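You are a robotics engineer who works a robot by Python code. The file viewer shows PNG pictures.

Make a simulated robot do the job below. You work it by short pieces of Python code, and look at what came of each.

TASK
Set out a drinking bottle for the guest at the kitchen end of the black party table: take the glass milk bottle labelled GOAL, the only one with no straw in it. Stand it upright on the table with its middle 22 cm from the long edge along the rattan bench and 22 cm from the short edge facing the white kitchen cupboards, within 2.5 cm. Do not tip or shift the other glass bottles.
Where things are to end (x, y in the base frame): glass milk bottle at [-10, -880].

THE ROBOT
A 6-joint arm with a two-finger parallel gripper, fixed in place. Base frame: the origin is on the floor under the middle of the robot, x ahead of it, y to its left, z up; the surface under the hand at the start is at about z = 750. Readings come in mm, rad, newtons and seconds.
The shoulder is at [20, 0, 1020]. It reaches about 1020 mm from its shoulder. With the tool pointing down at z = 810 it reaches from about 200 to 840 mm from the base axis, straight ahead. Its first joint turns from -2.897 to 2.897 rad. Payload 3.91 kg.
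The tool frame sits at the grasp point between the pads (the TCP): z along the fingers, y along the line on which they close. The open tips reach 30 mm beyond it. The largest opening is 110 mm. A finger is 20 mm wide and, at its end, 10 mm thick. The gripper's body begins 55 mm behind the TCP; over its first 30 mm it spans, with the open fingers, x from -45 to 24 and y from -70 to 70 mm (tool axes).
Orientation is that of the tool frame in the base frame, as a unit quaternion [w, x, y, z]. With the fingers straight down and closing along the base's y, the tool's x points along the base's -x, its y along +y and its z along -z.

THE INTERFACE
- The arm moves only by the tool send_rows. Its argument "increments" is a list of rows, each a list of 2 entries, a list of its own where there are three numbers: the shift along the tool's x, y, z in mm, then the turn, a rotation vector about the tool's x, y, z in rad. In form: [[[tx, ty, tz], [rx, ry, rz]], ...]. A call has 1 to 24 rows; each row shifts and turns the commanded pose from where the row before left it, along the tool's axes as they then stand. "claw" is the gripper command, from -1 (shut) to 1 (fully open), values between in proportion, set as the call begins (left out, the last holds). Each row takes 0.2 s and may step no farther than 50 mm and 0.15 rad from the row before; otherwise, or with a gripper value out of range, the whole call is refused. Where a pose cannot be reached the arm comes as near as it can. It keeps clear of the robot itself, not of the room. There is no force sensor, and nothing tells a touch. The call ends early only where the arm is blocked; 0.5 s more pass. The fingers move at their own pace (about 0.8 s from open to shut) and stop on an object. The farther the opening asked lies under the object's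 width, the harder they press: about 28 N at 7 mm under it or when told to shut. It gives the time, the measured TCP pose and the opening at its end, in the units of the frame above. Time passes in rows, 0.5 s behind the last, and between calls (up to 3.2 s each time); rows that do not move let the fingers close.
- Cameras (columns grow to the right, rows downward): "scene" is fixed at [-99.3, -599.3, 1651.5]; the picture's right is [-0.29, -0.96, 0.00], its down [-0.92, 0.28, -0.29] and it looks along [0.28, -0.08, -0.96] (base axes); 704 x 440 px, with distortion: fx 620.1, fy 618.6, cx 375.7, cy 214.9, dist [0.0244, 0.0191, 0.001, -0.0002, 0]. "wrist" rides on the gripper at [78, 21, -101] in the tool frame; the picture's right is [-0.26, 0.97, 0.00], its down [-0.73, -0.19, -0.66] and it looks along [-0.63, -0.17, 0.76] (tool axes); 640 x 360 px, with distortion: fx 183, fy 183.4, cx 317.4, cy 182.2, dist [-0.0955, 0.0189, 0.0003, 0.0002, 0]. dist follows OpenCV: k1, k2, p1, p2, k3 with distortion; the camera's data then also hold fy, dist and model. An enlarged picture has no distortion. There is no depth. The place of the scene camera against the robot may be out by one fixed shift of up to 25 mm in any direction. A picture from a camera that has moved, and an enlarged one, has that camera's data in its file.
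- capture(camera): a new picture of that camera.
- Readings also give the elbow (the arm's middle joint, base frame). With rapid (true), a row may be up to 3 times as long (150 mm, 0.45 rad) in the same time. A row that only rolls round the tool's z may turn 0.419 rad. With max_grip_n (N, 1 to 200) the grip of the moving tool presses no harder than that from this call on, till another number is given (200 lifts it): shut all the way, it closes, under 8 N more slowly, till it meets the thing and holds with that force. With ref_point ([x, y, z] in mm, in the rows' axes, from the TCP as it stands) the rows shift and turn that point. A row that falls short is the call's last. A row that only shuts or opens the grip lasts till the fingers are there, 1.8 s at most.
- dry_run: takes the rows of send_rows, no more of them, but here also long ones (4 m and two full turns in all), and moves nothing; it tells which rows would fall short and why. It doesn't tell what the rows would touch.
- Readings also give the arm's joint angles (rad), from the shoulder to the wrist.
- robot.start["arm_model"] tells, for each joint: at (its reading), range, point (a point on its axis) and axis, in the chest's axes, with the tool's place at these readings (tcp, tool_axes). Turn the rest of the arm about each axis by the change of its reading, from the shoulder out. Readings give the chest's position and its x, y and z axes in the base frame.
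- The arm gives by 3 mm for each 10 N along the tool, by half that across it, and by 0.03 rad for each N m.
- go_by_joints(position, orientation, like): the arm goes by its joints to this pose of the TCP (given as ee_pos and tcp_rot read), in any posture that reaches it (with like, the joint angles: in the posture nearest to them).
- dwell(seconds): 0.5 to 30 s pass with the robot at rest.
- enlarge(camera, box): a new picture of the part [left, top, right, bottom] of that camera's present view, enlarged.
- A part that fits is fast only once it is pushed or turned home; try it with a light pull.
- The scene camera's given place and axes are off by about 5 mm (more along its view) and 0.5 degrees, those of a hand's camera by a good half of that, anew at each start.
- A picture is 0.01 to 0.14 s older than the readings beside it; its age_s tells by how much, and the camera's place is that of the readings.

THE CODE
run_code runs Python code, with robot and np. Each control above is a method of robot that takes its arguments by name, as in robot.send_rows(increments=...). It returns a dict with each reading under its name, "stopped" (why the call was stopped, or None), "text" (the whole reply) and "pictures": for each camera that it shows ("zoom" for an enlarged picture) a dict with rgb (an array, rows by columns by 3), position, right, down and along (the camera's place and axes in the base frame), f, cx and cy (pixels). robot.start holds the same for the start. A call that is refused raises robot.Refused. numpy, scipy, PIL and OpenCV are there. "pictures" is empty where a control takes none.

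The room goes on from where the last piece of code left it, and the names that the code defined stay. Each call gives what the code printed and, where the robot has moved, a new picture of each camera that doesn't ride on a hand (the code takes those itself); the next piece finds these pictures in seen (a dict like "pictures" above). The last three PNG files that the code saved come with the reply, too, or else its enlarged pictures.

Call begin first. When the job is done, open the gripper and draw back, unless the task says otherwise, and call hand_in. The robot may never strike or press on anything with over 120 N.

Request:
begin()

```text
The code runs in /workdir/runs/start0.
time: 0.0
ee_pos: [209.4, -488.1, 1006.1]
tcp_rot: [0.001, 0.0, 1.0, -0.001]
gripper_width: 109.9
joint angles: [1.199, 0.496, 0.0, 1.503, 0.0, 1.143, -1.197]
elbow: [83.3, -161.8, 1405.3]
chest position: [0.4, 0.0, 1020.0]
chest axes: [[1.0, -0.0004, 0.0], [0.0004, 1.0, 0.0], [0.0, 0.0, 1.0]]
at 0 s; pictures: scene
```

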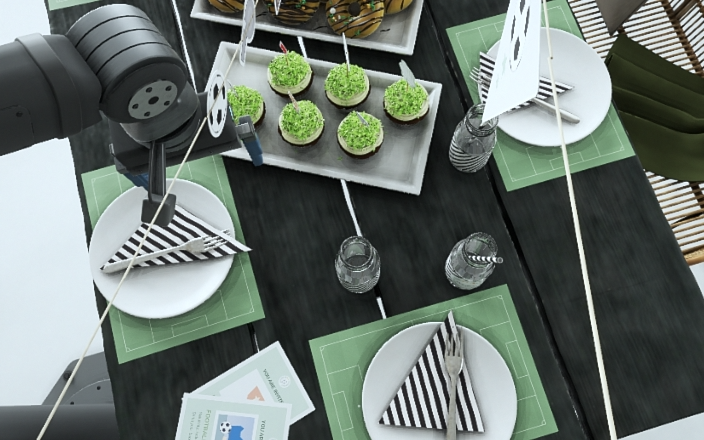

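```python
import numpy as np, cv2
from PIL import Image
s=robot.start
for k,v in s.items():
    if k!='pictures': print(k,':',v)
for k,v in s['pictures'].items():
    print(k,{a:b for a,b in v.items() if a!='rgb'})
w=robot.capture(camera='wrist')
print(w['text'])
print({a:b for a,b in w['pictures']['wrist'].items() if a!='rgb'})
Image.fromarray(w['pictures']['wrist']['rgb']).resize((1280,720),Image.LANCZOS).save('w.png')
Image.fromarray(s['pictures']['scene']['rgb']).resize((1408,880),Image.LANCZOS).save('s.png')
```

```text
stopped : None
text : time: 0.0
ee_pos: [209.4, -488.1, 1006.1]
tcp_rot: [0.001, 0.0, 1.0, -0.001]
gripper_width: 109.9
joint angles: [1.199, 0.496, 0.0, 1.503, 0.0, 1.143, -1.197]
elbow: [83.3, -161.8, 1405.3]
chest position: [0.4, 0.0, 1020.0]
chest axes: [[1.0, -0.0004, 0.0], [0.0004, 1.0, 0.0], [0.0, 0.0, 1.0]]
time : 0.0
ee_pos : [209.4, -488.1, 1006.1]
tcp_rot : [0.001, 0.0, 1.0, -0.001]
gripper_width : 109.9
joint angles : [1.199, 0.496, 0.0, 1.503, 0.0, 1.143, -1.197]
elbow : [83.3, -161.8, 1405.3]
chest position : [0.4, 0.0, 1020.0]
chest axes : [[1.0, -0.0004, 0.0], [0.0004, 1.0, 0.0], [0.0, 0.0, 1.0]]
arm_model : {'at': [1.19956, 0.4955, 0.0, 1.50308, -0.00087, 1.14232, -1.19764], 'range': [[-2.86234, 2.86234], [-1.46608, 2.05949], [0.0, 0.0], [0.03491, 2.6529], [-2.86234, 2.86234], [-2.00713, 2.00713], [-3.00197, 3.00197]], 'point': [[20.0, 0.0, -170.0], [20.0, 0.0, 0.0], [41.7, -55.8, 110.8], [82.9, -161.5, 383.7], [120.6, -258.5, 303.3], [210.4, -489.1, 190.5], [210.4, -489.1, 120.5]], 'axis': [[0.0, 0.0, -1.0], [0.9319, 0.3628, 0.0], [0.0, 0.0, 0.0], [0.9319, 0.3628, 0.0], [0.3301, -0.8479, -0.4149], [0.9317, 0.3631, -0.0007], [-0.0005, -0.0008, -1.0]], 'slides': [False, False, False, False, False, False, False], 'tcp': [210.3, -489.3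, -14.5], 'tool_axes': [[-1.0, 0.0016, 0.0004], [0.0016, 1.0, -0.0008], [-0.0005, -0.0008, -1.0]]}
scene {'position': array([ -99.3, -599.3, 1651.5]), 'right': array([-0.2895, -0.9572,  0.    ]), 'down': array([-0.9154,  0.2768, -0.2924]), 'along': array([ 0.2798, -0.0846, -0.9563]), 'f': 620.1, 'cx': 375.7, 'cy': 214.9, 'fy': 618.6, 'dist': array([ 0.0244,  0.0191,  0.001 , -0.0002,  0.    ]), 'model': 'radial', 'age_s': 0.022}
wrist {'position': array([ 132.6, -468.7, 1107.2]), 'right': array([ 0.2592,  0.9659, -0.0018]), 'down': array([ 0.7305, -0.1948,  0.6546]), 'along': array([ 0.6318, -0.171 , -0.756 ]), 'f': 183.0, 'cx': 317.4, 'cy': 182.2, 'fy': 183.4, 'dist': array([-0.0955,  0.0189,  0.0003,  0.0002,  0.    ]), 'model': 'radial', 'age_s': 0.039}
taken
{'position': array([ 132.6, -468.7, 1107.2]), 'right': array([ 0.2592,  0.9659, -0.0018]), 'down': array([ 0.7305, -0.1948,  0.6546]), 'along': array([ 0.6318, -0.171 , -0.756 ]), 'f': 183.0, 'cx': 317.4, 'cy': 182.2, 'fy': 183.4, 'dist': array([-0.0955,  0.0189,  0.0003,  0.0002,  0.    ]), 'model': 'radial', 'age_s': 0.039}
at 0 s; pictures: w.png, s.png
```

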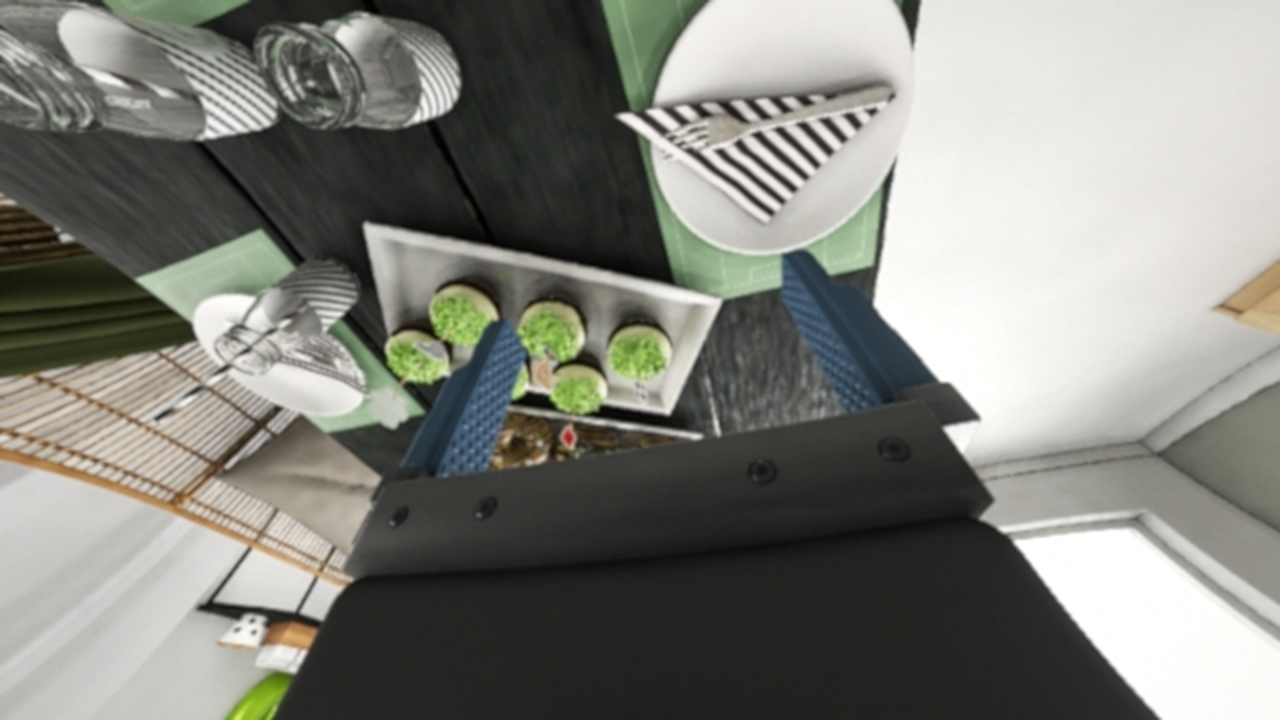

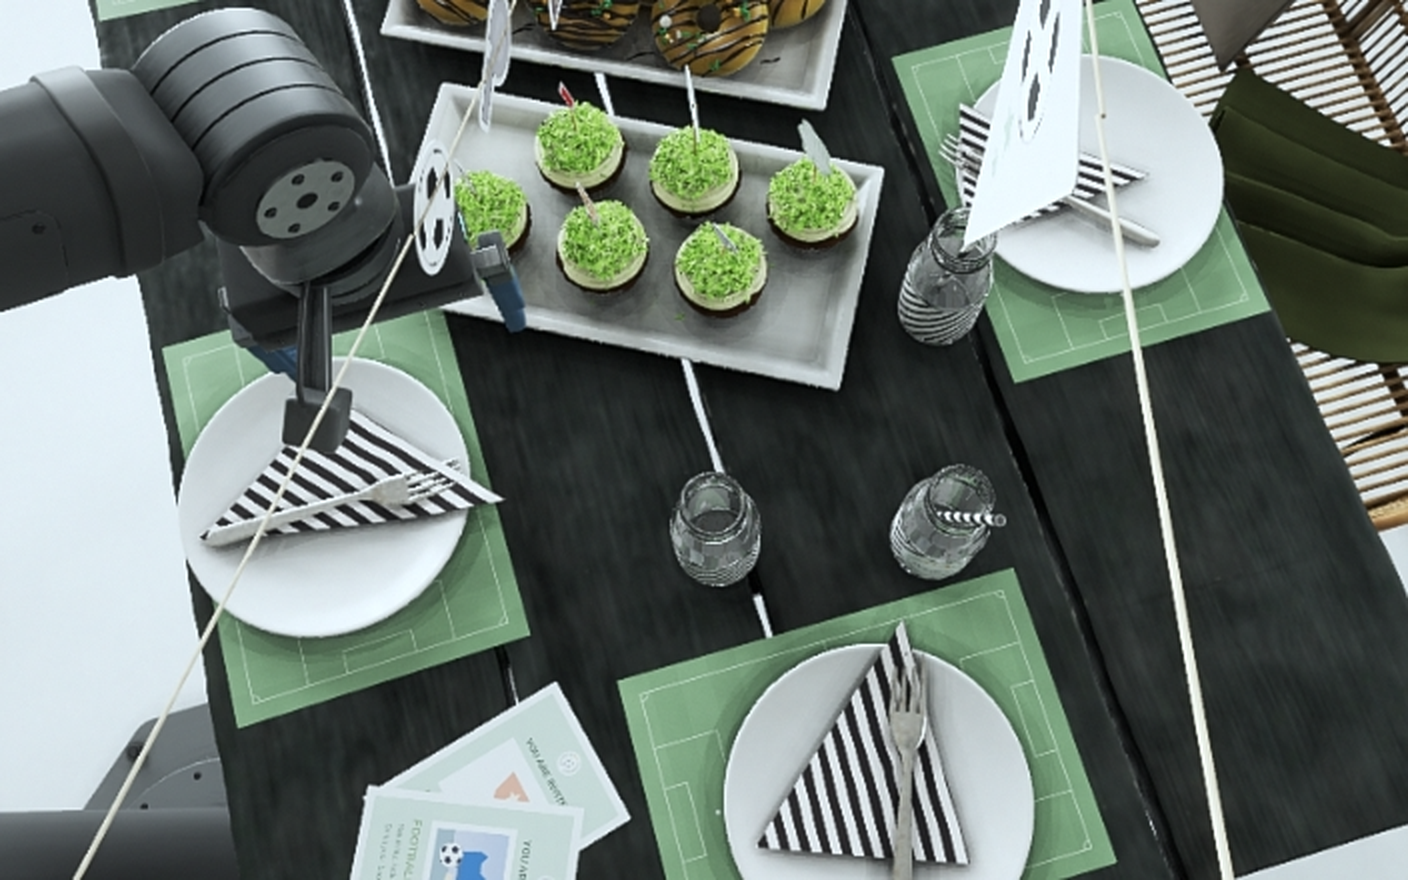

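```python
from scipy.spatial.transform import Rotation as Rot
def ray(p,u,v):
    d=p.get('dist',None)
    K=np.array([[p['f'],0,p['cx']],[0,p.get('fy',p['f']),p['cy']],[0,0,1.]])
    xy=cv2.undistortPointsIter(np.array([[[u,v]]],float),K,np.zeros(5) if d is None else np.array(d,float),None,None,(3,100,1e-9))[0,0]
    r=xy[0]*np.array(p['right'])+xy[1]*np.array(p['down'])+np.array(p['along'])
    return np.array(p['position'],float),r/np.linalg.norm(r)
def onz(p,u,v,z):
    o,r=ray(p,u,v); return o+r*(z-o[2])/r[2]
def proj(p,X):
    X=np.atleast_2d(X)-np.array(p['position'])
    c=np.c_[X@np.array(p['right']),X@np.array(p['down']),X@np.array(p['along'])]
    d=p.get('dist',None)
    K=np.array([[p['f'],0,p['cx']],[0,p.get('fy',p['f']),p['cy']],[0,0,1.]])
    return cv2.projectPoints(c,np.zeros(3),np.zeros(3),K,np.zeros(5) if d is None else np.array(d,float))[0][:,0]
def tri(rs):
    A=np.zeros((3,3));b=np.zeros(3)
    for o,r in rs:
        M=np.eye(3)-np.outer(r,r);A+=M;b+=M@o
    X=np.linalg.solve(A,b)
    return X,[np.linalg.norm(np.cross(X-o,r)) for o,r in rs]
S0=s['pictures']['scene'];W0=w['pictures']['wrist']
for n,(u,v) in dict(b1=(358,270),b2=(468,267),b3=(470,151),e1=(704,290),e2=(569,0),e3=(655,440),e4=(704,412),e5=(118,440),e6=(45,0),m1=(507,285),m2=(557,432),m3=(309,341)).items():
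    print(n,onz(S0,u,v,750).round())
print(proj(S0,[-10,-880,750]))
z=robot.enlarge(camera='scene',box=[320,200,530,331]);Z0=z['pictures']['zoom']
print({a:b for a,b in Z0.items() if a!='rgb'},Z0['rgb'].shape)
z=robot.enlarge(camera='wrist',box=[0,0,250,140]);Z1=z['pictures']['zoom']
```

```text
b1 [  90. -629.  750.]
b2 [  48. -786.  750.]
b3 [ 222. -851.  750.]
e1 [  -83. -1103.   750.]
e2 [  435. -1102.   750.]
e3 [-251. -949.  750.]
e4 [ -236. -1028.   750.]
e5 [ -40. -252.  750.]
e6 [ 687. -257.  750.]
m1 [   6. -832.  750.]
m2 [-204. -826.  750.]
m3 [  11. -533.  750.]
[[541.39317833 285.85331524]]
{'position': array([ -99.3, -599.3, 1651.5]), 'right': array([-0.2895, -0.9572,  0.    ]), 'down': array([-0.9154,  0.2768, -0.2924]), 'along': array([ 0.2798, -0.0846, -0.9563]), 'f': 2080.7, 'cx': 186.8, 'cy': 50.9, 'age_s': 0.022} (442, 704, 3)
at 0 s; pictures: 003_zoom.png, 004_zoom.png
```

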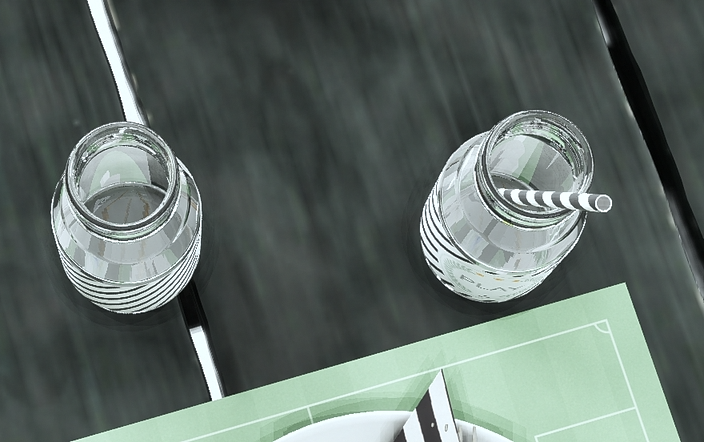

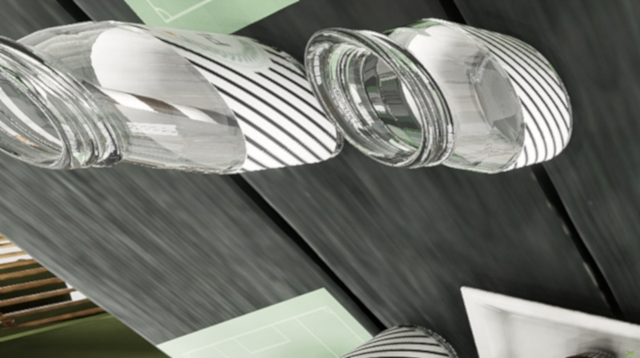

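```python
L=[(256,2),(241,50),(205,120),(170,190),(130,265),(85,352),(38,438)]
R_=[(545,2),(551,60),(563,140),(580,250),(597,350),(613,438)]
for z in (1100,1200,1300,1400,1500):
    print(z,'L',[tuple(onz(S0,u,v,z).round()[:2].astype(int).tolist()) for u,v in L])
    print(z,'R',[tuple(onz(S0,u,v,z).round()[:2].astype(int).tolist()) for u,v in R_])
z=robot.enlarge(camera='scene',box=[90,0,330,230])
z=robot.enlarge(camera='scene',box=[430,0,640,190])
z=robot.enlarge(camera='wrist',box=[0,180,240,360])
```

```text
1100 L [(319, -596), (269, -568), (203, -517), (141, -470), (81, -422), (16, -372), (-42, -325)]
1100 R [(232, -883), (167, -864), (82, -843), (-24, -817), (-111, -796), (-181, -781)]
1200 L [(243, -597), (202, -574), (148, -532), (98, -494), (48, -454), (-5, -413), (-52, -375)]
1200 R [(172, -831), (119, -816), (49, -799), (-38, -777), (-109, -761), (-166, -748)]
1300 L [(167, -597), (135, -580), (93, -547), (54, -517), (16, -486), (-26, -454), (-63, -424)]
1300 R [(112, -780), (71, -768), (16, -754), (-51, -738), (-107, -725), (-151, -715)]
1400 L [(92, -598), (68, -585), (39, -562), (11, -541), (-17, -518), (-47, -496), (-73, -474)]
1400 R [(52, -728), (22, -720), (-16, -710), (-65, -698), (-105, -689), (-137, -682)]
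1500 L [(16, -599), (2, -591), (-16, -577), (-33, -564), (-50, -551), (-68, -537), (-84, -524)]
1500 R [(-8, -677), (-26, -672), (-49, -666), (-79, -659), (-103, -653), (-122, -649)]
at 0 s; pictures: 005_zoom.png, 006_zoom.png, 007_zoom.png
```

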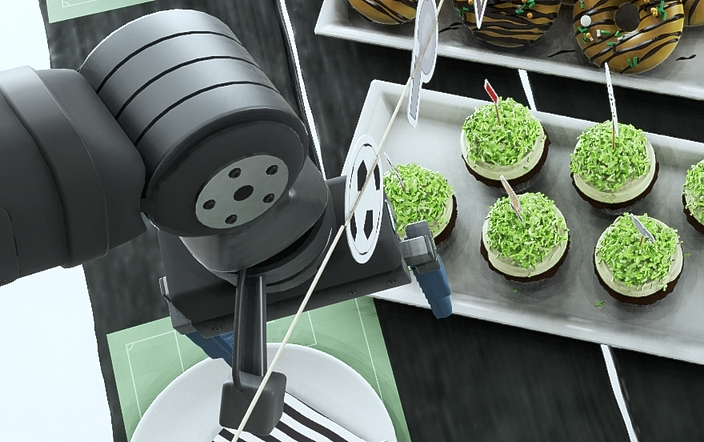

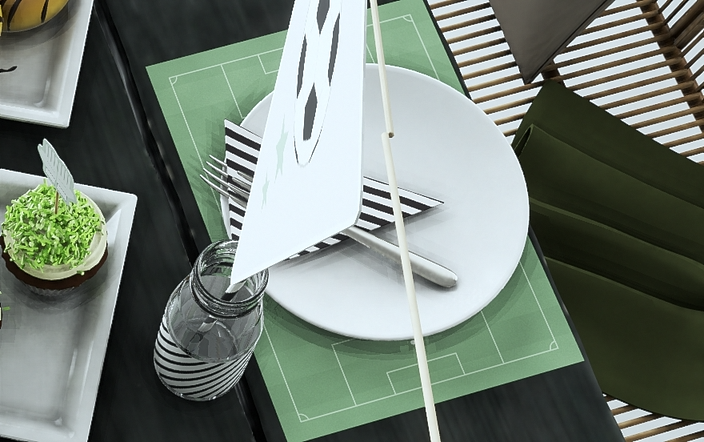

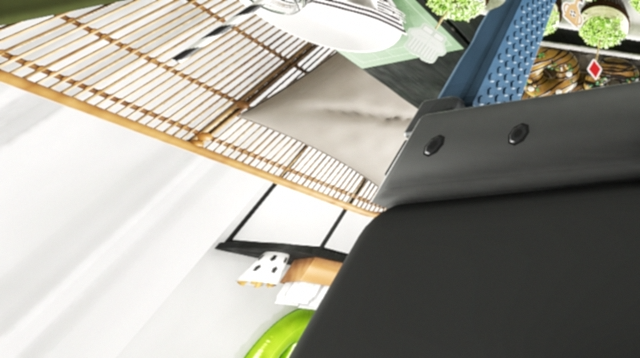

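```python
def Rq(q): return Rot.from_quat([q[1],q[2],q[3],q[0]])
st=dict(p=np.array(s['ee_pos'],float),R=Rq(s['tcp_rot']))
def upd(r):
    st['p']=np.array(r['ee_pos'],float);st['R']=Rq(r['tcp_rot']);st['r']=r
def mkrows(p1,R1,step=25,rstep=0.1,p0=None,R0=None):
    p0=st['p'] if p0 is None else p0;R0=st['R'] if R0 is None else R0
    p1=np.array(p1,float);rv=(R0.inv()*R1).as_rotvec()
    n=int(max(1,np.ceil(np.linalg.norm(p1-p0)/step),np.ceil(np.linalg.norm(rv)/rstep)))
    rows=[]
    for i in range(n):
        Ri=R0*Rot.from_rotvec(rv*i/n)
        rows.append([Ri.inv().apply((p1-p0)/n).tolist(),(rv/n).tolist()])
    return rows
def show(r):
    print('t',r['time'],'pos',r['ee_pos'],'q',r['tcp_rot'],'w',r['gripper_width'],'j',r['joint angles'],'elbow',r['elbow'],'stopped',r['stopped'])
def go(p1,R1=None,step=25,rstep=0.1,**kw):
    R1=st['R'] if R1 is None else R1
    rows=mkrows(p1,R1,step,rstep)
    for i in range(0,len(rows),24):
        r=robot.send_rows(increments=rows[i:i+24],**kw);upd(r)
        if r['stopped']: break
    show(r);print(' err',(st['p']-p1).round(1),'rot err',np.degrees((R1.inv()*st['R']).as_rotvec()).round(2))
    return r
def dry(p1,R1,p0=None,R0=None):
    print(robot.dry_run(increments=mkrows(p1,R1,50,0.15,p0,R0))['text'])
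def Rzx(z,x):
    z=np.array(z,float);z/=np.linalg.norm(z);x=np.array(x,float);x-=z*(x@z);x/=np.linalg.norm(x)
    return Rot.from_matrix(np.c_[x,np.cross(z,x),z])
def wcap(name='w.png',sc=2):
    p=robot.capture(camera='wrist')['pictures']['wrist']
    Image.fromarray(p['rgb']).resize((640*sc,360*sc),Image.LANCZOS).save(name);return p
t=np.radians(70)
R1=Rzx([0.25*np.sin(t),-0.97*np.sin(t),-np.cos(t)],[-0.97,-0.25,0])
dry([170,-490,1010],R1)
```

```text
would fall short: row 7, 8, 9 (row 7: the arm can't take that pose from this posture; short by 4.0 mm and 0.105 rad; another posture of the arm reaches the last pose)
at 0 s; pictures: scene
```

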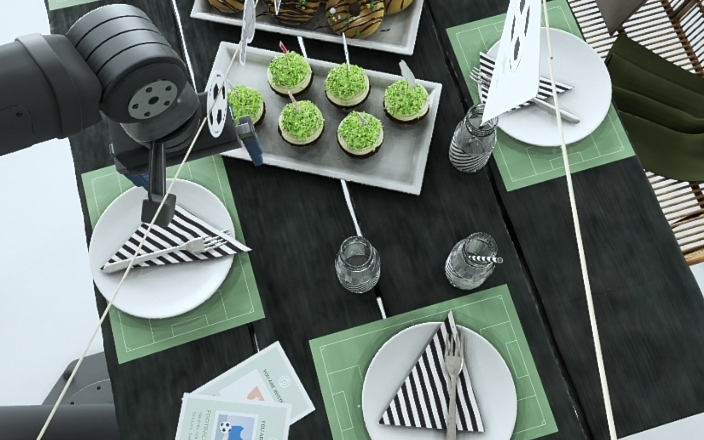

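```python
from scipy.optimize import least_squares
AM=s['arm_model'];CH=np.array(s['chest position'])
def fk(q,pts=False):
    T=np.eye(4);P=[]
    for i in range(7):
        a=np.array(AM['axis'][i]);pt=np.array(AM['point'][i])
        P.append((T@np.r_[pt,1])[:3]+CH)
        if np.linalg.norm(a)<.5: continue
        Rm=Rot.from_rotvec(a/np.linalg.norm(a)*(q[i]-AM['at'][i])).as_matrix()
        M=np.eye(4);M[:3,:3]=Rm;M[:3,3]=pt-Rm@pt;T=T@M
    p=(T@np.r_[AM['tcp'],1])[:3]+CH;R=Rot.from_matrix(T[:3,:3]@np.array(AM['tool_axes']).T)
    return (p,R,np.array(P)) if pts else (p,R)
def ik(p,R,q0):
    idx=[0,1,3,4,5,6]
    def f(x):
        q=np.zeros(7);q[idx]=x;pp,RR=fk(q);return np.r_[pp-p,300*(R.inv()*RR).as_rotvec()]
    r=least_squares(f,np.array(q0)[idx]);q=np.zeros(7);q[idx]=r.x
    return q,np.linalg.norm(r.fun)
def path(p0,R0,p1,R1,q0,n=8,pr=True):
    q=np.array(q0);rv=(R0.inv()*R1).as_rotvec()
    for i in range(1,n+1):
        q,e=ik(np.array(p0)+(np.array(p1)-p0)*i/n,R0*Rot.from_rotvec(rv*i/n),q)
        P=fk(q,True)[2]
        if pr: print(q.round(2),round(e,1),'elbow',P[3].round(),'wrist',P[5].round())
    return q
def Rt(az,tilt,roll=0):
    a=np.radians(az);t=np.radians(tilt);h=np.array([np.cos(a),np.sin(a),0])
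    return Rzx(h*np.sin(t)+[0,0,-np.cos(t)],-h*np.cos(t)+[0,0,-np.sin(t)])*Rot.from_rotvec([0,0,np.radians(roll)])
q0=s['joint angles']
print('look: tilt toward +x, camera under')
path(st['p'],st['R'],[260,-430,1050],Rt(-5,75),q0)
print('pick/place')
for tl in (20,25,30):
  for P in ([80,-630,870],[-10,-880,870],[-10,-880,920]):
    q,e=ik(np.array(P,float),Rt(-90,tl),[1.5,.8,0,1,0,.6,0]);print(tl,P,q.round(2),round(e,1),fk(q,True)[2][[3,5]].round().tolist())
```

```text
look: tilt toward +x, camera under
[ 1.25  0.45  0.    1.56  0.17  1.08 -1.31] 0.0 elbow [  70. -148. 1411.] wrist [ 182. -479. 1214.]
[ 1.29  0.42  0.    1.61  0.36  1.03 -1.45] 0.0 elbow [  60. -138. 1416.] wrist [ 156. -470. 1211.]
[ 1.33  0.4   0.    1.66  0.57  1.   -1.6 ] 0.0 elbow [  52. -132. 1419.] wrist [ 132. -460. 1203.]
[ 1.37  0.39  0.    1.72  0.77  1.   -1.76] 0.0 elbow [  46. -128. 1420.] wrist [ 110. -451. 1191.]
[ 1.41  0.39  0.    1.77  0.98  1.03 -1.92] 0.0 elbow [  41. -129. 1420.] wrist [  92. -441. 1174.]
[ 1.44  0.4   0.    1.82  1.18  1.08 -2.07] 0.0 elbow [  38. -134. 1419.] wrist [  77. -432. 1153.]
[ 1.46  0.42  0.    1.87  1.36  1.16 -2.21] 0.0 elbow [  36. -143. 1416.] wrist [  68. -422. 1129.]
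[ 1.47  0.45  0.    1.92  1.52  1.25 -2.34] 0.0 elbow [  37. -156. 1411.] wrist [  63. -413. 1103.]
pick/place
20 [80, -630, 870] [ 1.46  0.78  0.    1.48 -0.07  0.54  0.16] 0.0 [[49.0, -272.0, 1340.0], [80.0, -560.0, 1063.0]]
20 [-10, -880, 870] [ 1.61  1.43  0.    0.17  0.01  1.19 -0.04] 0.0 [[5.0, -412.0, 1107.0], [-10.0, -810.0, 1063.0]]
20 [-10, -880, 920] [ 1.61  1.41  0.    0.1   0.01  1.28 -0.04] 0.0 [[5.0, -409.0, 1118.0], [-10.0, -810.0, 1113.0]]
25 [80, -630, 870] [ 1.46  0.76  0.    1.54 -0.12  0.41  0.21] 0.0 [[50.0, -267.0, 1345.0], [80.0, -543.0, 1056.0]]
25 [-10, -880, 870] [ 1.61  1.34  0.    0.37  0.02  0.99 -0.05] 0.0 [[5.0, -402.0, 1143.0], [-10.0, -793.0, 1056.0]]
25 [-10, -880, 920] [ 1.61  1.3   0.    0.33  0.02  1.07 -0.04] 0.0 [[5.0, -396.0, 1161.0], [-10.0, -793.0, 1106.0]]
30 [80, -630, 870] [ 1.46  0.75  0.    1.59 -0.2   0.29  0.29] 0.0 [[50.0, -263.0, 1348.0], [80.0, -528.0, 1048.0]]
30 [-10, -880, 870] [ 1.61  1.29  0.    0.51  0.03  0.82 -0.05] 0.0 [[5.0, -395.0, 1166.0], [-10.0, -778.0, 1048.0]]
30 [-10, -880, 920] [ 1.61  1.24  0.    0.48  0.02  0.9  -0.05] 0.0 [[5.0, -387.0, 1186.0], [-10.0, -778.0, 1098.0]]
at 0 s; pictures: none, as the robot has not moved
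```

```python
pA=np.array([210,-420,1000.]);RA=Rt(0,10)
pB=np.array([310,-430,1080.]);RB=Rt(-25,80)
q=path(st['p'],st['R'],pA,RA,q0,2);q=path(pA,RA,pB,RB,q,6)
print(robot.dry_run(increments=mkrows(pA,RA,50,.15)+mkrows(pB,RB,50,.15,pA,RA))['text'])
go(pA,RA);go(pB,RB)
W1=wcap()
```

```text
[ 1.21  0.42  0.    1.63  0.09  1.07 -1.25] 0.0 elbow [  71. -133. 1416.] wrist [ 192. -454. 1207.]
[ 1.22  0.35  0.    1.74  0.19  1.   -1.32] 0.0 elbow [  60. -107. 1425.] wrist [ 174. -420. 1202.]
[ 1.26  0.31  0.    1.79  0.43  0.92 -1.44] 0.0 elbow [  51.  -94. 1429.] wrist [ 152. -409. 1204.]
[ 1.29  0.28  0.    1.84  0.7   0.84 -1.6 ] 0.0 elbow [  44.  -84. 1432.] wrist [ 134. -397. 1198.]
[ 1.32  0.27  0.    1.9   1.01  0.8  -1.8 ] 0.0 elbow [  41.  -79. 1433.] wrist [ 121. -384. 1185.]
[ 1.32  0.27  0.    1.96  1.36  0.8  -2.03] 0.0 elbow [  41.  -80. 1433.] wrist [ 115. -370. 1165.]
[ 1.31  0.29  0.    2.01  1.71  0.85 -2.27] 0.0 elbow [  44.  -88. 1431.] wrist [ 117. -357. 1142.]
[ 1.27  0.33  0.    2.05  2.03  0.95 -2.47] 0.0 elbow [  52. -103. 1427.] wrist [ 127. -345. 1116.]
every row is in reach
t 1.1 pos [209.8, -419.5, 999.6] q [0.086, 0.001, 0.996, -0.001] w 109.9 j [1.215, 0.347, 0.0, 1.742, 0.194, 1.0, -1.312] elbow [61.6, -109.2, 1425.6] stopped None
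 err [-0.2  0.5 -0.4] rot err [0.12 0.13 0.1 ]
t 4.2 pos [310.9, -430.0, 1079.0] q [0.626, 0.168, 0.749, -0.136] w 109.9 j [1.267, 0.333, 0.0, 2.049, 2.026, 0.946, -2.457] elbow [51.0, -104.9, 1429.9] stopped None
 err [ 0.9  0.  -1. ] rot err [-0.1   0.31  0.37]
at 4 s; pictures: scene, w.png
```

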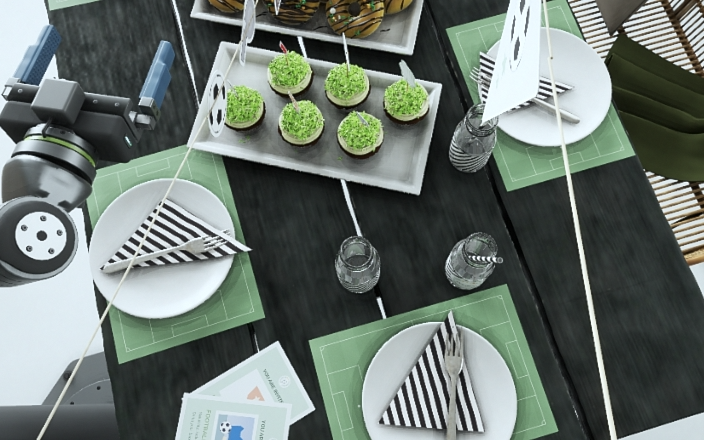

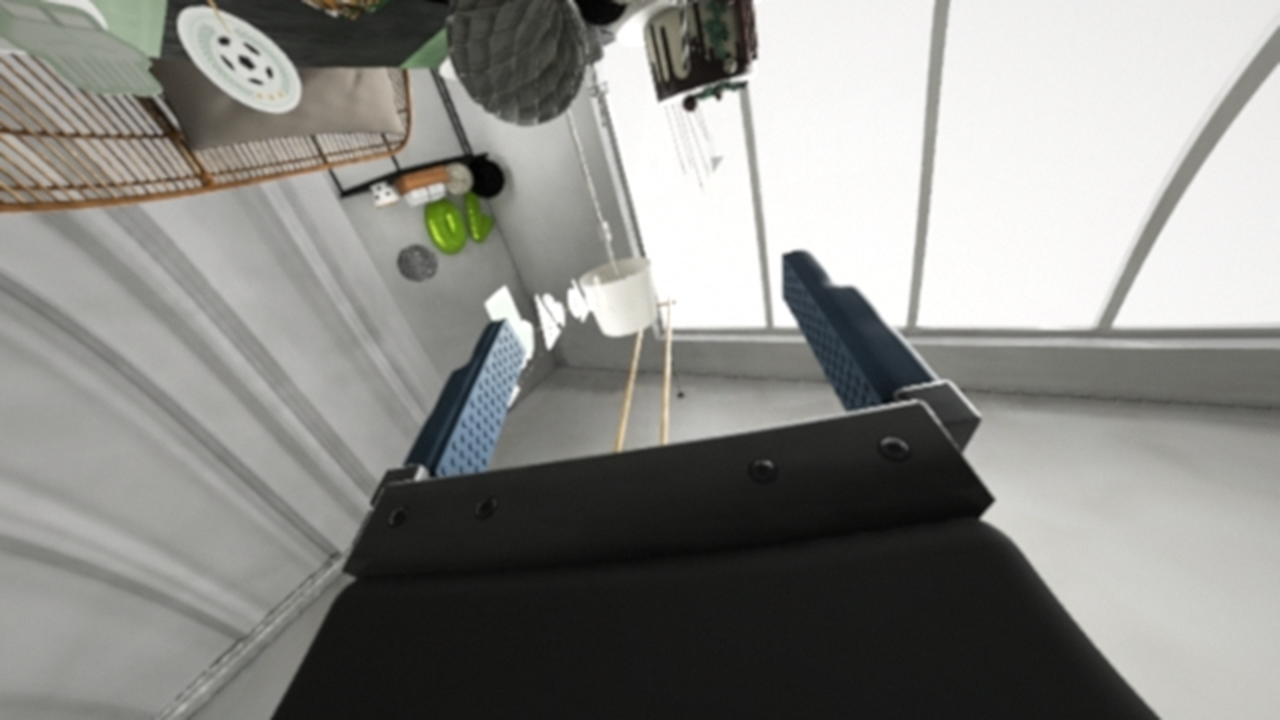

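```python
im=cv2.resize(W1['rgb'],(1280,720),interpolation=cv2.INTER_CUBIC).copy()
for z,c in zip((1150,1250,1350,1450,1550),[(255,0,0),(0,200,0),(0,0,255),(255,0,255),(0,200,200)]):
    for LL in (L,R_):
        P=np.array([onz(S0,u,v,z) for u,v in LL])
        d=(P-W1['position']);d/=np.linalg.norm(d,axis=1)[:,None]
        print(z,(d@W1['along']).round(2))
        for X,dd in zip(P,d):
            if dd@W1['along']>.35:
                uv=proj(W1,X)[0]*2+.5;cv2.circle(im,tuple(uv.astype(int).tolist()),4,c,-1 if LL is L else 1)
Image.fromarray(im).save('o.png')
z=robot.enlarge(camera='wrist',box=[200,100,400,240]);Z2=z['pictures']['zoom'];Image.fromarray(Z2['rgb']).save('z.png')
for uv in [(500,300),(545,320),(580,300),(642,335),(620,448),(668,303),(665,440),(515,395)]:
    print(uv,ray(W1,uv[0]/2,uv[1]/2)[1].round(2))
print(W1['position'])
```

```text
1150 [ 0.84  0.75  0.56  0.28 -0.03 -0.29 -0.44]
1150 [ 0.6   0.52  0.39  0.22  0.09 -0.01]
1250 [ 0.69  0.6   0.44  0.28  0.12 -0.05 -0.18]
1250 [0.57 0.49 0.39 0.25 0.14 0.07]
1350 [0.53 0.47 0.37 0.28 0.19 0.09 0.01]
1350 [0.51 0.45 0.37 0.27 0.19 0.13]
1450 [0.42 0.38 0.33 0.28 0.23 0.18 0.13]
1450 [0.43 0.39 0.34 0.28 0.23 0.19]
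1550 [0.34 0.32 0.3  0.28 0.26 0.24 0.22]
1550 [0.35 0.33 0.31 0.28 0.26 0.24]
(500, 300) [ 0.59 -0.78  0.22]
(545, 320) [ 0.64 -0.71  0.31]
(580, 300) [ 0.71 -0.64  0.29]
(642, 335) [ 0.75 -0.5   0.42]
(620, 448) [ 0.54 -0.53  0.65]
(668, 303) [ 0.82 -0.44  0.36]
(665, 440) [ 0.61 -0.43  0.67]
(515, 395) [ 0.48 -0.75  0.45]
[ 215.9 -364.6 1021.3]
at 4 s; pictures: o.png, z.png
```

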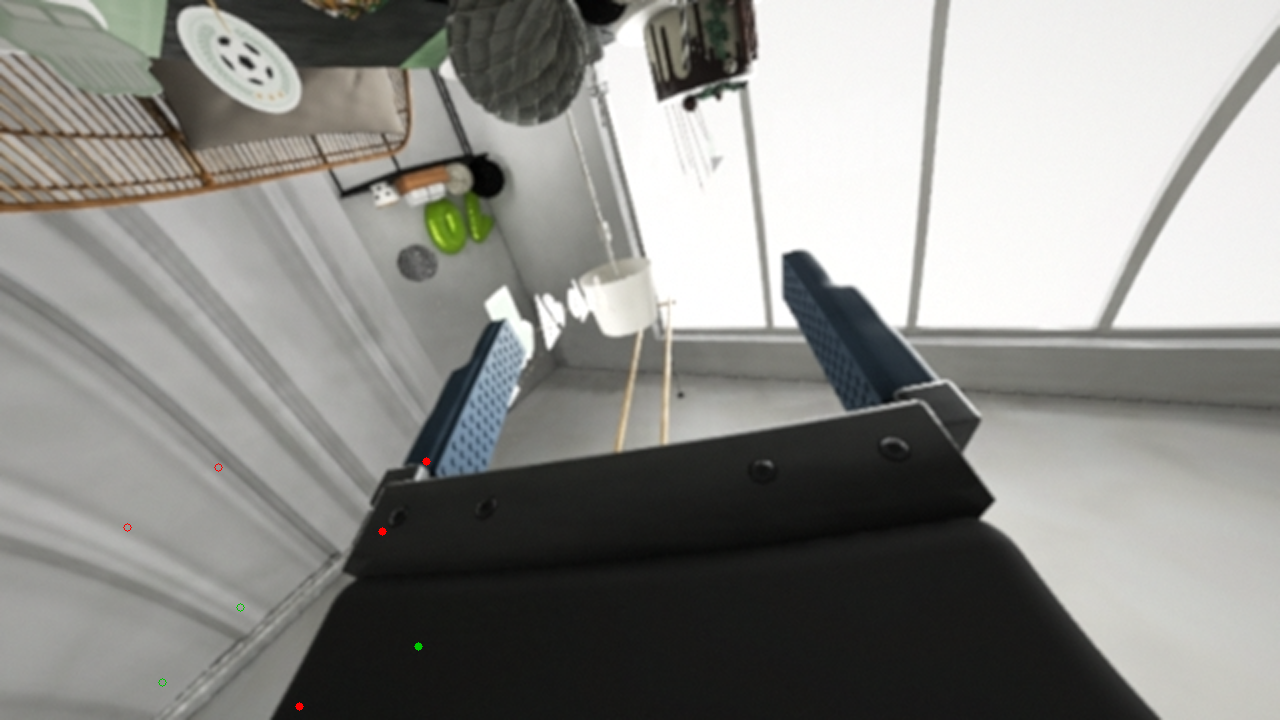

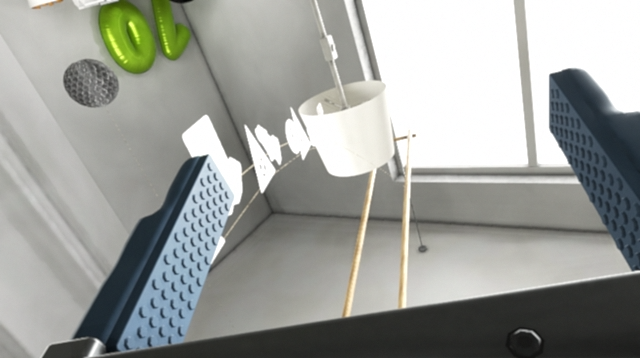

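```python
def plane(p,a,b):
    o,r1=ray(p,*a);_,r2=ray(p,*b);n=np.cross(r1,r2);n/=np.linalg.norm(n);return o,n
def hit(o,r,pl): return o+r*((pl[0]-o)@pl[1])/(r@pl[1])
PL=plane(S0,L[1],L[-1]);PR=plane(S0,R_[2],R_[-1]);PR2=plane(S0,R_[0],R_[1])
for uv in [(312,147),(225,237),(290,143),(243,175),(200,135)]:
    o,r=ray(Z2,*uv);print(uv,'L',hit(o,r,PL).round(),'R',hit(o,r,PR).round(),hit(o,r,PR2).round())
q=st['r']['joint angles']
wr=np.array([127,-330,1090.])
for az,tl,ro in [(-45,95,40),(-45,95,-40),(-50,100,0),(-50,100,-60),(-50,100,60)]:
    RC=Rt(az,tl,ro);pC=wr+RC.apply([0,0,205])
    qq=path(st['p'],st['R'],pC,RC,q,4,False);print(az,tl,ro,pC.round(),qq.round(2),'left dir',RC.apply([0,-1,0]).round(2))
```

```text
(312, 147) L [-407.  173.  735.] R [ 893. -949. 1333.] [  955. -1002.  1361.]
(225, 237) L [  773. -1195.  1499.] R [ 559. -876. 1316.] [ 577. -903. 1331.]
(290, 143) L [-993.  776.  486.] R [ 835. -949. 1295.] [ 886. -997. 1318.]
(243, 175) L [ 1282. -1662.  1616.] R [ 670. -918. 1275.] [ 699. -952. 1291.]
(200, 135) L [ 570. -840. 1161.] R [ 647. -943. 1191.] [ 671. -975. 1200.]
-45 95 40 [ 271. -474. 1108.] [ 1.26  0.37  0.    2.11  2.6   1.07 -2.12] left dir [-0.5  -0.58 -0.64]
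-45 95 -40 [ 271. -474. 1108.] [ 1.26  0.37  0.    2.11  2.6   1.07 -3.51] left dir [-0.58 -0.5   0.64]
-50 100 0 [ 257. -485. 1126.] [ 1.26  0.37  0.    2.11  2.72  1.13 -2.88] left dir [-0.77 -0.64  0.  ]
-50 100 -60 [ 257. -485. 1126.] [ 1.26  0.37  0.    2.11  2.72  1.13 -3.93] left dir [-0.48 -0.21  0.85]
-50 100 60 [ 257. -485. 1126.] [ 1.26  0.37  0.    2.11  2.72  1.13 -1.83] left dir [-0.29 -0.44 -0.85]
at 4 s; pictures: none, as the robot has not moved
```

```python
wr=np.array([150,-300,1010.]);RC=Rt(-42,115,5);pC=wr+RC.apply([0,0,205]);print(pC)
path(st['p'],st['R'],pC,RC,st['r']['joint angles'],4)
d=robot.dry_run(increments=mkrows(pC,RC,50,.15))['text'];print(d)
if 'every row' in d:
    go(pC,RC);W2=wcap()
    im=cv2.resize(W2['rgb'],(1280,720),interpolation=cv2.INTER_CUBIC).copy()
    for z,c in zip((1150,1250,1350,1450,1550),[(255,0,0),(0,200,0),(0,0,255),(255,0,255),(0,200,200)]):
        for LL in (L,R_):
            P=np.array([onz(S0,u,v,z) for u,v in LL])
            d=(P-W2['position']);d/=np.linalg.norm(d,axis=1)[:,None]
            for X,dd in zip(P,d):
                if dd@W2['along']>.35:
                    uv=proj(W2,X)[0]*2+.5;cv2.circle(im,tuple(uv.astype(int).tolist()),4,c,-1 if LL is L else 1)
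    Image.fromarray(im).save('w.png')
```

```text
[ 288.07117816 -424.31984721 1096.63674366]
[ 1.26  0.37  0.    2.11  2.25  1.09 -2.64] 0.0 elbow [  58. -118. 1422.] wrist [ 126. -329. 1088.]
[ 1.24  0.43  0.    2.15  2.44  1.26 -2.76] 0.0 elbow [  68. -138. 1415.] wrist [ 129. -317. 1061.]
[ 1.21  0.49  0.    2.17  2.6   1.45 -2.85] 0.0 elbow [  82. -161. 1404.] wrist [ 137. -307. 1035.]
[ 1.16  0.57  0.    2.18  2.75  1.64 -2.89] 0.0 elbow [ 100. -183. 1391.] wrist [ 150. -300. 1010.]
every row is in reach
t 6.0 pos [287.2, -425.8, 1097.8] q [0.801, 0.214, 0.491, -0.268] w 109.9 j [1.164, 0.567, 0.0, 2.175, 2.754, 1.644, -2.89] elbow [101.8, -184.4, 1386.9] stopped None
 err [-0.9 -1.5  1.2] rot err [ 0.02 -0.24  0.03]
at 6 s; pictures: scene, w.png
```

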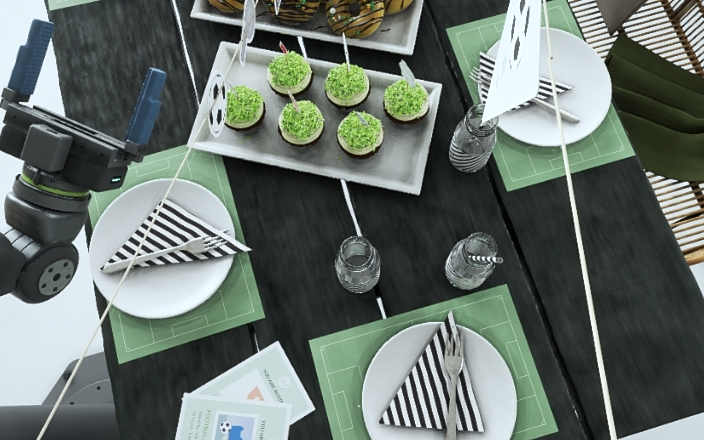

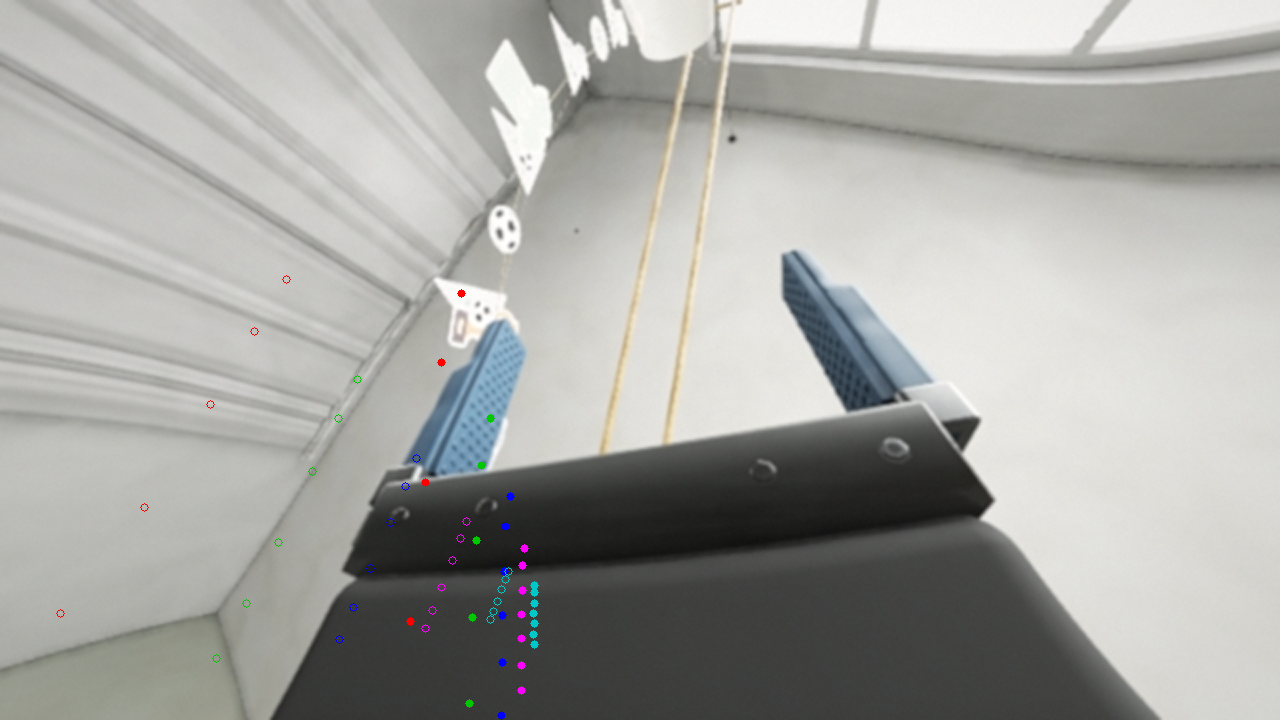

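```python
r=robot.send_rows(increments=[[[0,0,0],[0,0,0]]],claw=-1);upd(r);show(r)
z=robot.enlarge(camera='wrist',box=[130,80,370,270]);Z3=z['pictures']['zoom'];print(Z3['rgb'].shape)
Image.fromarray(Z3['rgb']).resize((Z3['rgb'].shape[1]*2,Z3['rgb'].shape[0]*2),Image.LANCZOS).save('z.png')
```

```text
t 7.2 pos [286.7, -426.4, 1097.6] q [0.801, 0.214, 0.49, -0.268] w 0.0 j [1.162, 0.569, 0.0, 2.173, 2.756, 1.646, -2.89] elbow [99.6, -182.7, 1390.6] stopped None
(358, 640, 3)
at 7 s; pictures: scene, z.png
```

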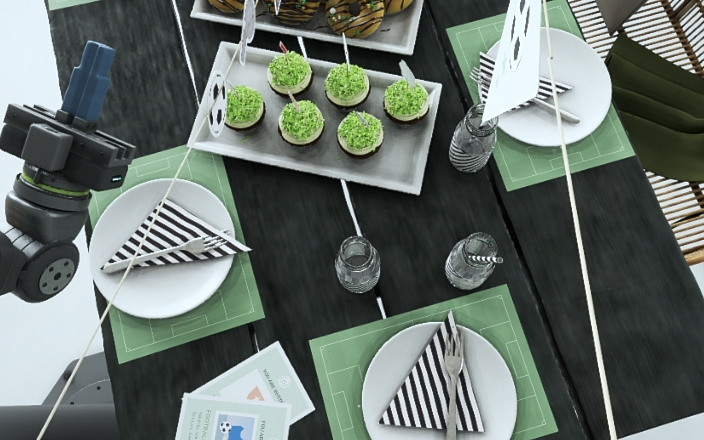

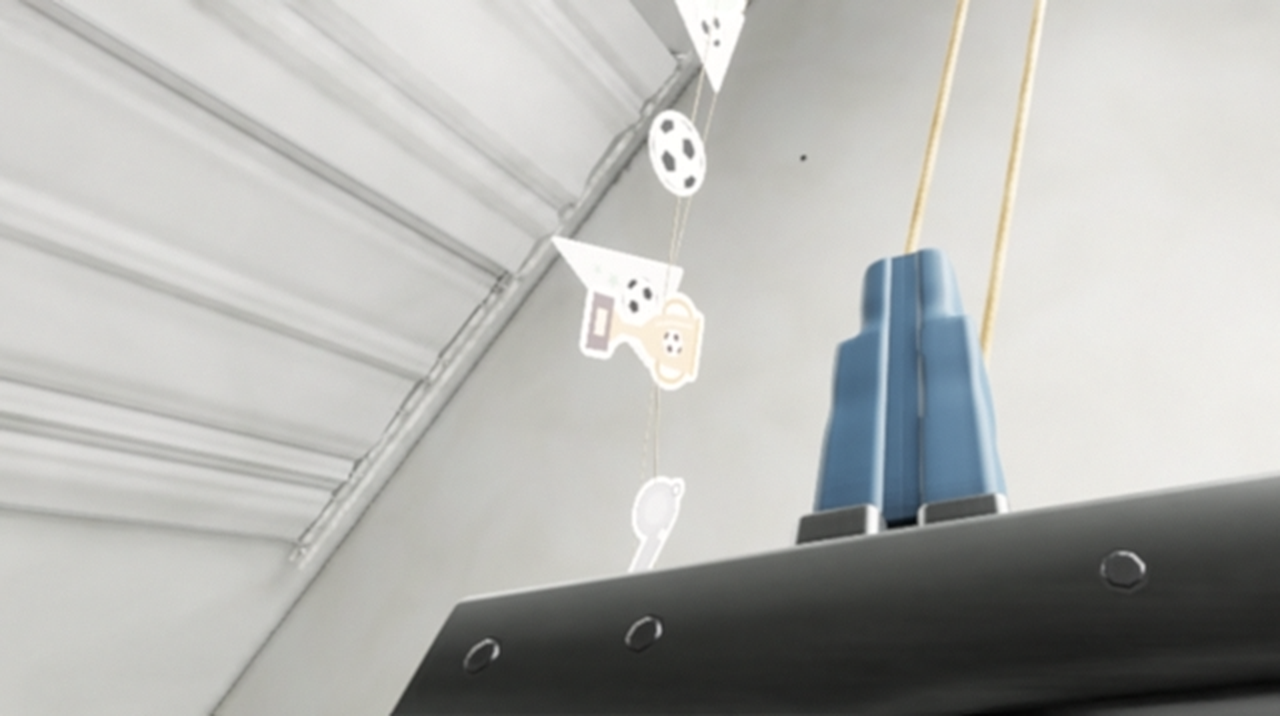

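```python
for n,uv in dict(whistle=(657,505),whtip=(640,570),str1=(657,440),str2=(646,460),trophy=(675,340),trophybase=(583,330),ball=(678,153),flagtip=(553,237),flagtop=(682,270)).items():
    o,r=ray(Z3,uv[0]/2,uv[1]/2);print(n,'L',hit(o,r,PL).round(),'R',hit(o,r,PR).round(),hit(o,r,PR2).round())
print(tri([ray(Z3,657/2,505/2),ray(S0,248,20)]))
for z in (1300,1350,1400,1450,1500): print(z,onz(S0,482,122,z).round(),onz(S0,538,94,z).round(),onz(S0,216,103,z).round())
```

```text
whistle L [ 190. -609. 1277.] R [ 151. -738. 1432.] [ 149. -744. 1438.]
whtip L [ 165. -578. 1256.] R [  98. -722. 1442.] [  96. -725. 1446.]
str1 L [ 221. -627. 1267.] R [ 199. -758. 1408.] [ 198. -765. 1416.]
str2 L [ 211. -610. 1250.] R [ 181. -754. 1407.] [ 179. -761. 1413.]
trophy L [ 276. -683. 1288.] R [ 281. -786. 1386.] [ 281. -796. 1396.]
trophybase L [ 255. -590. 1156.] R [ 248. -802. 1318.] [ 247. -811. 1325.]
ball L [ 389. -755. 1260.] R [ 417. -841. 1321.] [ 422. -858. 1333.]
flagtip L [ 278. -589. 1123.] R [ 295. -830. 1272.] [ 296. -840. 1278.]
flagtop L [ 321. -721. 1292.] R [ 335. -806. 1365.] [ 337. -819. 1377.]
(array([ 195.47298878, -586.83294274, 1247.91532158]), [np.float64(1.9064558830724365), np.float64(1.906455883072353)])
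1300 [  42. -711. 1300.] [  50. -751. 1300.] [ 103. -556. 1300.]
1350 [  22. -695. 1350.] [  29. -730. 1350.] [  74. -562. 1350.]
1400 [   2. -679. 1400.] [   8. -708. 1400.] [  45. -568. 1400.]
1450 [ -18. -663. 1450.] [ -14. -686. 1450.] [  17. -574. 1450.]
1500 [ -38. -647. 1500.] [ -35. -665. 1500.] [ -12. -581. 1500.]
at 7 s; pictures: none, as the robot has not moved
```

```python
tiles=[];ZS=[]
for (u,v) in [(241,50),(200,128),(170,190),(130,265),(97,330),(62,395),(45,425)]:
    v0=min(max(v-20,0),400)
    z=robot.enlarge(camera='scene',box=[u-32,v0,u+32,v0+40])['pictures']['zoom'];ZS.append(z);tiles.append(z['rgb'][:440,152:552])
print(ZS[0]['f'],ZS[0]['rgb'].shape)
tiles.append(np.zeros_like(tiles[0]))
Image.fromarray(np.vstack([np.hstack(tiles[:4]),np.hstack(tiles[4:])])).save('t.png')
```

```text
6836.2 (442, 704, 3)
at 7 s; pictures: t.png
```

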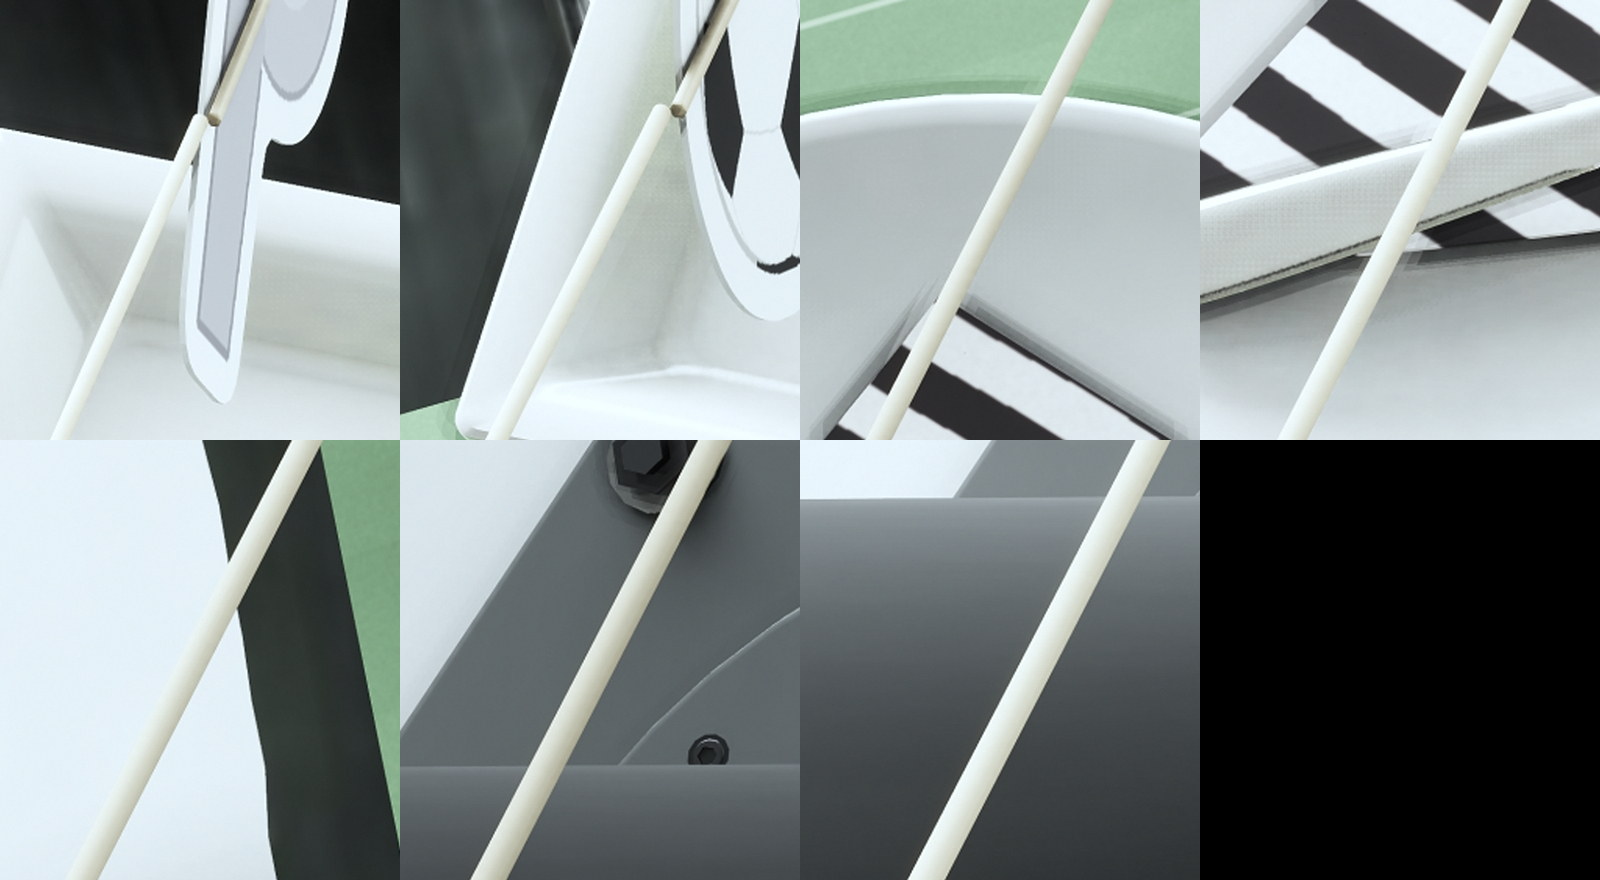

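```python
pD=np.array([80,-480,960.]);RD=Rt(-90,25)
pA2=np.array([190,-420,970.])
q=path(st['p'],st['R'],pB,RB,st['r']['joint angles'],2);q=path(pB,RB,pA2,RA,q,4);q=path(pA2,RA,pD,RD,q,6)
d=robot.dry_run(increments=mkrows(pB,RB,100,.3)+mkrows(pA2,RA,100,.3,pB,RB)+mkrows(pD,RD,100,.3,pA2,RA))['text'];print(d)
if 'every row' in d:
    go(pB,RB,claw=1);go(pA2,RA);go(pD,RD);W3=wcap()
```

```text
[ 1.24  0.43  0.    2.15  2.44  1.27 -2.77] 0.0 elbow [  67. -139. 1415.] wrist [ 128. -318. 1061.]
[ 1.27  0.33  0.    2.05  2.03  0.95 -2.47] 0.0 elbow [  52. -103. 1427.] wrist [ 127. -345. 1116.]
[ 1.33  0.29  0.    1.99  1.54  0.82 -2.18] 0.0 elbow [  42.  -89. 1431.] wrist [ 110. -363. 1147.]
[ 1.34  0.29  0.    1.92  1.04  0.79 -1.87] 0.0 elbow [  41.  -88. 1431.] wrist [ 111. -384. 1170.]
[ 1.31  0.32  0.    1.85  0.59  0.84 -1.59] 0.0 elbow [  47.  -99. 1428.] wrist [ 127. -403. 1179.]
[ 1.26  0.38  0.    1.79  0.21  0.93 -1.38] 0.0 elbow [  59. -121. 1421.] wrist [ 154. -420. 1172.]
[ 1.31  0.36  0.    1.83  0.23  0.84 -1.19] 0.0 elbow [  51. -114. 1424.] wrist [ 131. -413. 1169.]
[ 1.35  0.34  0.    1.87  0.23  0.74 -0.99] 0.0 elbow [  45. -109. 1426.] wrist [ 113. -406. 1165.]
[ 1.38  0.33  0.    1.9   0.21  0.64 -0.75] 0.0 elbow [  41. -105. 1427.] wrist [  99. -399. 1160.]
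[ 1.4   0.32  0.    1.92  0.14  0.56 -0.47] 0.0 elbow [  39. -104. 1428.] wrist [  89. -394. 1155.]
[ 1.41  0.33  0.    1.93  0.03  0.49 -0.13] 0.0 elbow [  37. -105. 1427.] wrist [  83. -392. 1151.]
[ 1.42  0.34  0.    1.93 -0.15  0.44  0.27] 0.0 elbow [  37. -110. 1426.] wrist [  80. -393. 1146.]
every row is in reach
t 9.0 pos [311.2, -430.3, 1080.2] q [0.625, 0.166, 0.75, -0.141] w 110.0 j [1.265, 0.33, 0.0, 2.051, 2.032, 0.942, -2.466] elbow [51.6, -102.5, 1428.6] stopped None
 err [ 1.2 -0.3  0.2] rot err [ 0.19  0.34 -0.2 ]
t 12.1 pos [190.8, -421.6, 970.2] q [0.09, 0.0, 0.996, -0.002] w 110.0 j [1.262, 0.379, 0.0, 1.787, 0.213, 0.927, -1.388] elbow [59.6, -121.5, 1421.1] stopped None
 err [ 0.8 -1.6  0.2] rot err [ 0.23 -0.33 -0.02]
t 15.8 pos [80.8, -478.4, 958.5] q [0.152, 0.688, 0.693, -0.152] w 110.0 j [1.419, 0.339, 0.0, 1.934, -0.148, 0.442, 0.265] elbow [37.8, -109.4, 1429.3] stopped None
 err [ 0.8  1.6 -1.5] rot err [-0.09  0.17 -0.4 ]
at 16 s; pictures: scene, w.png
```

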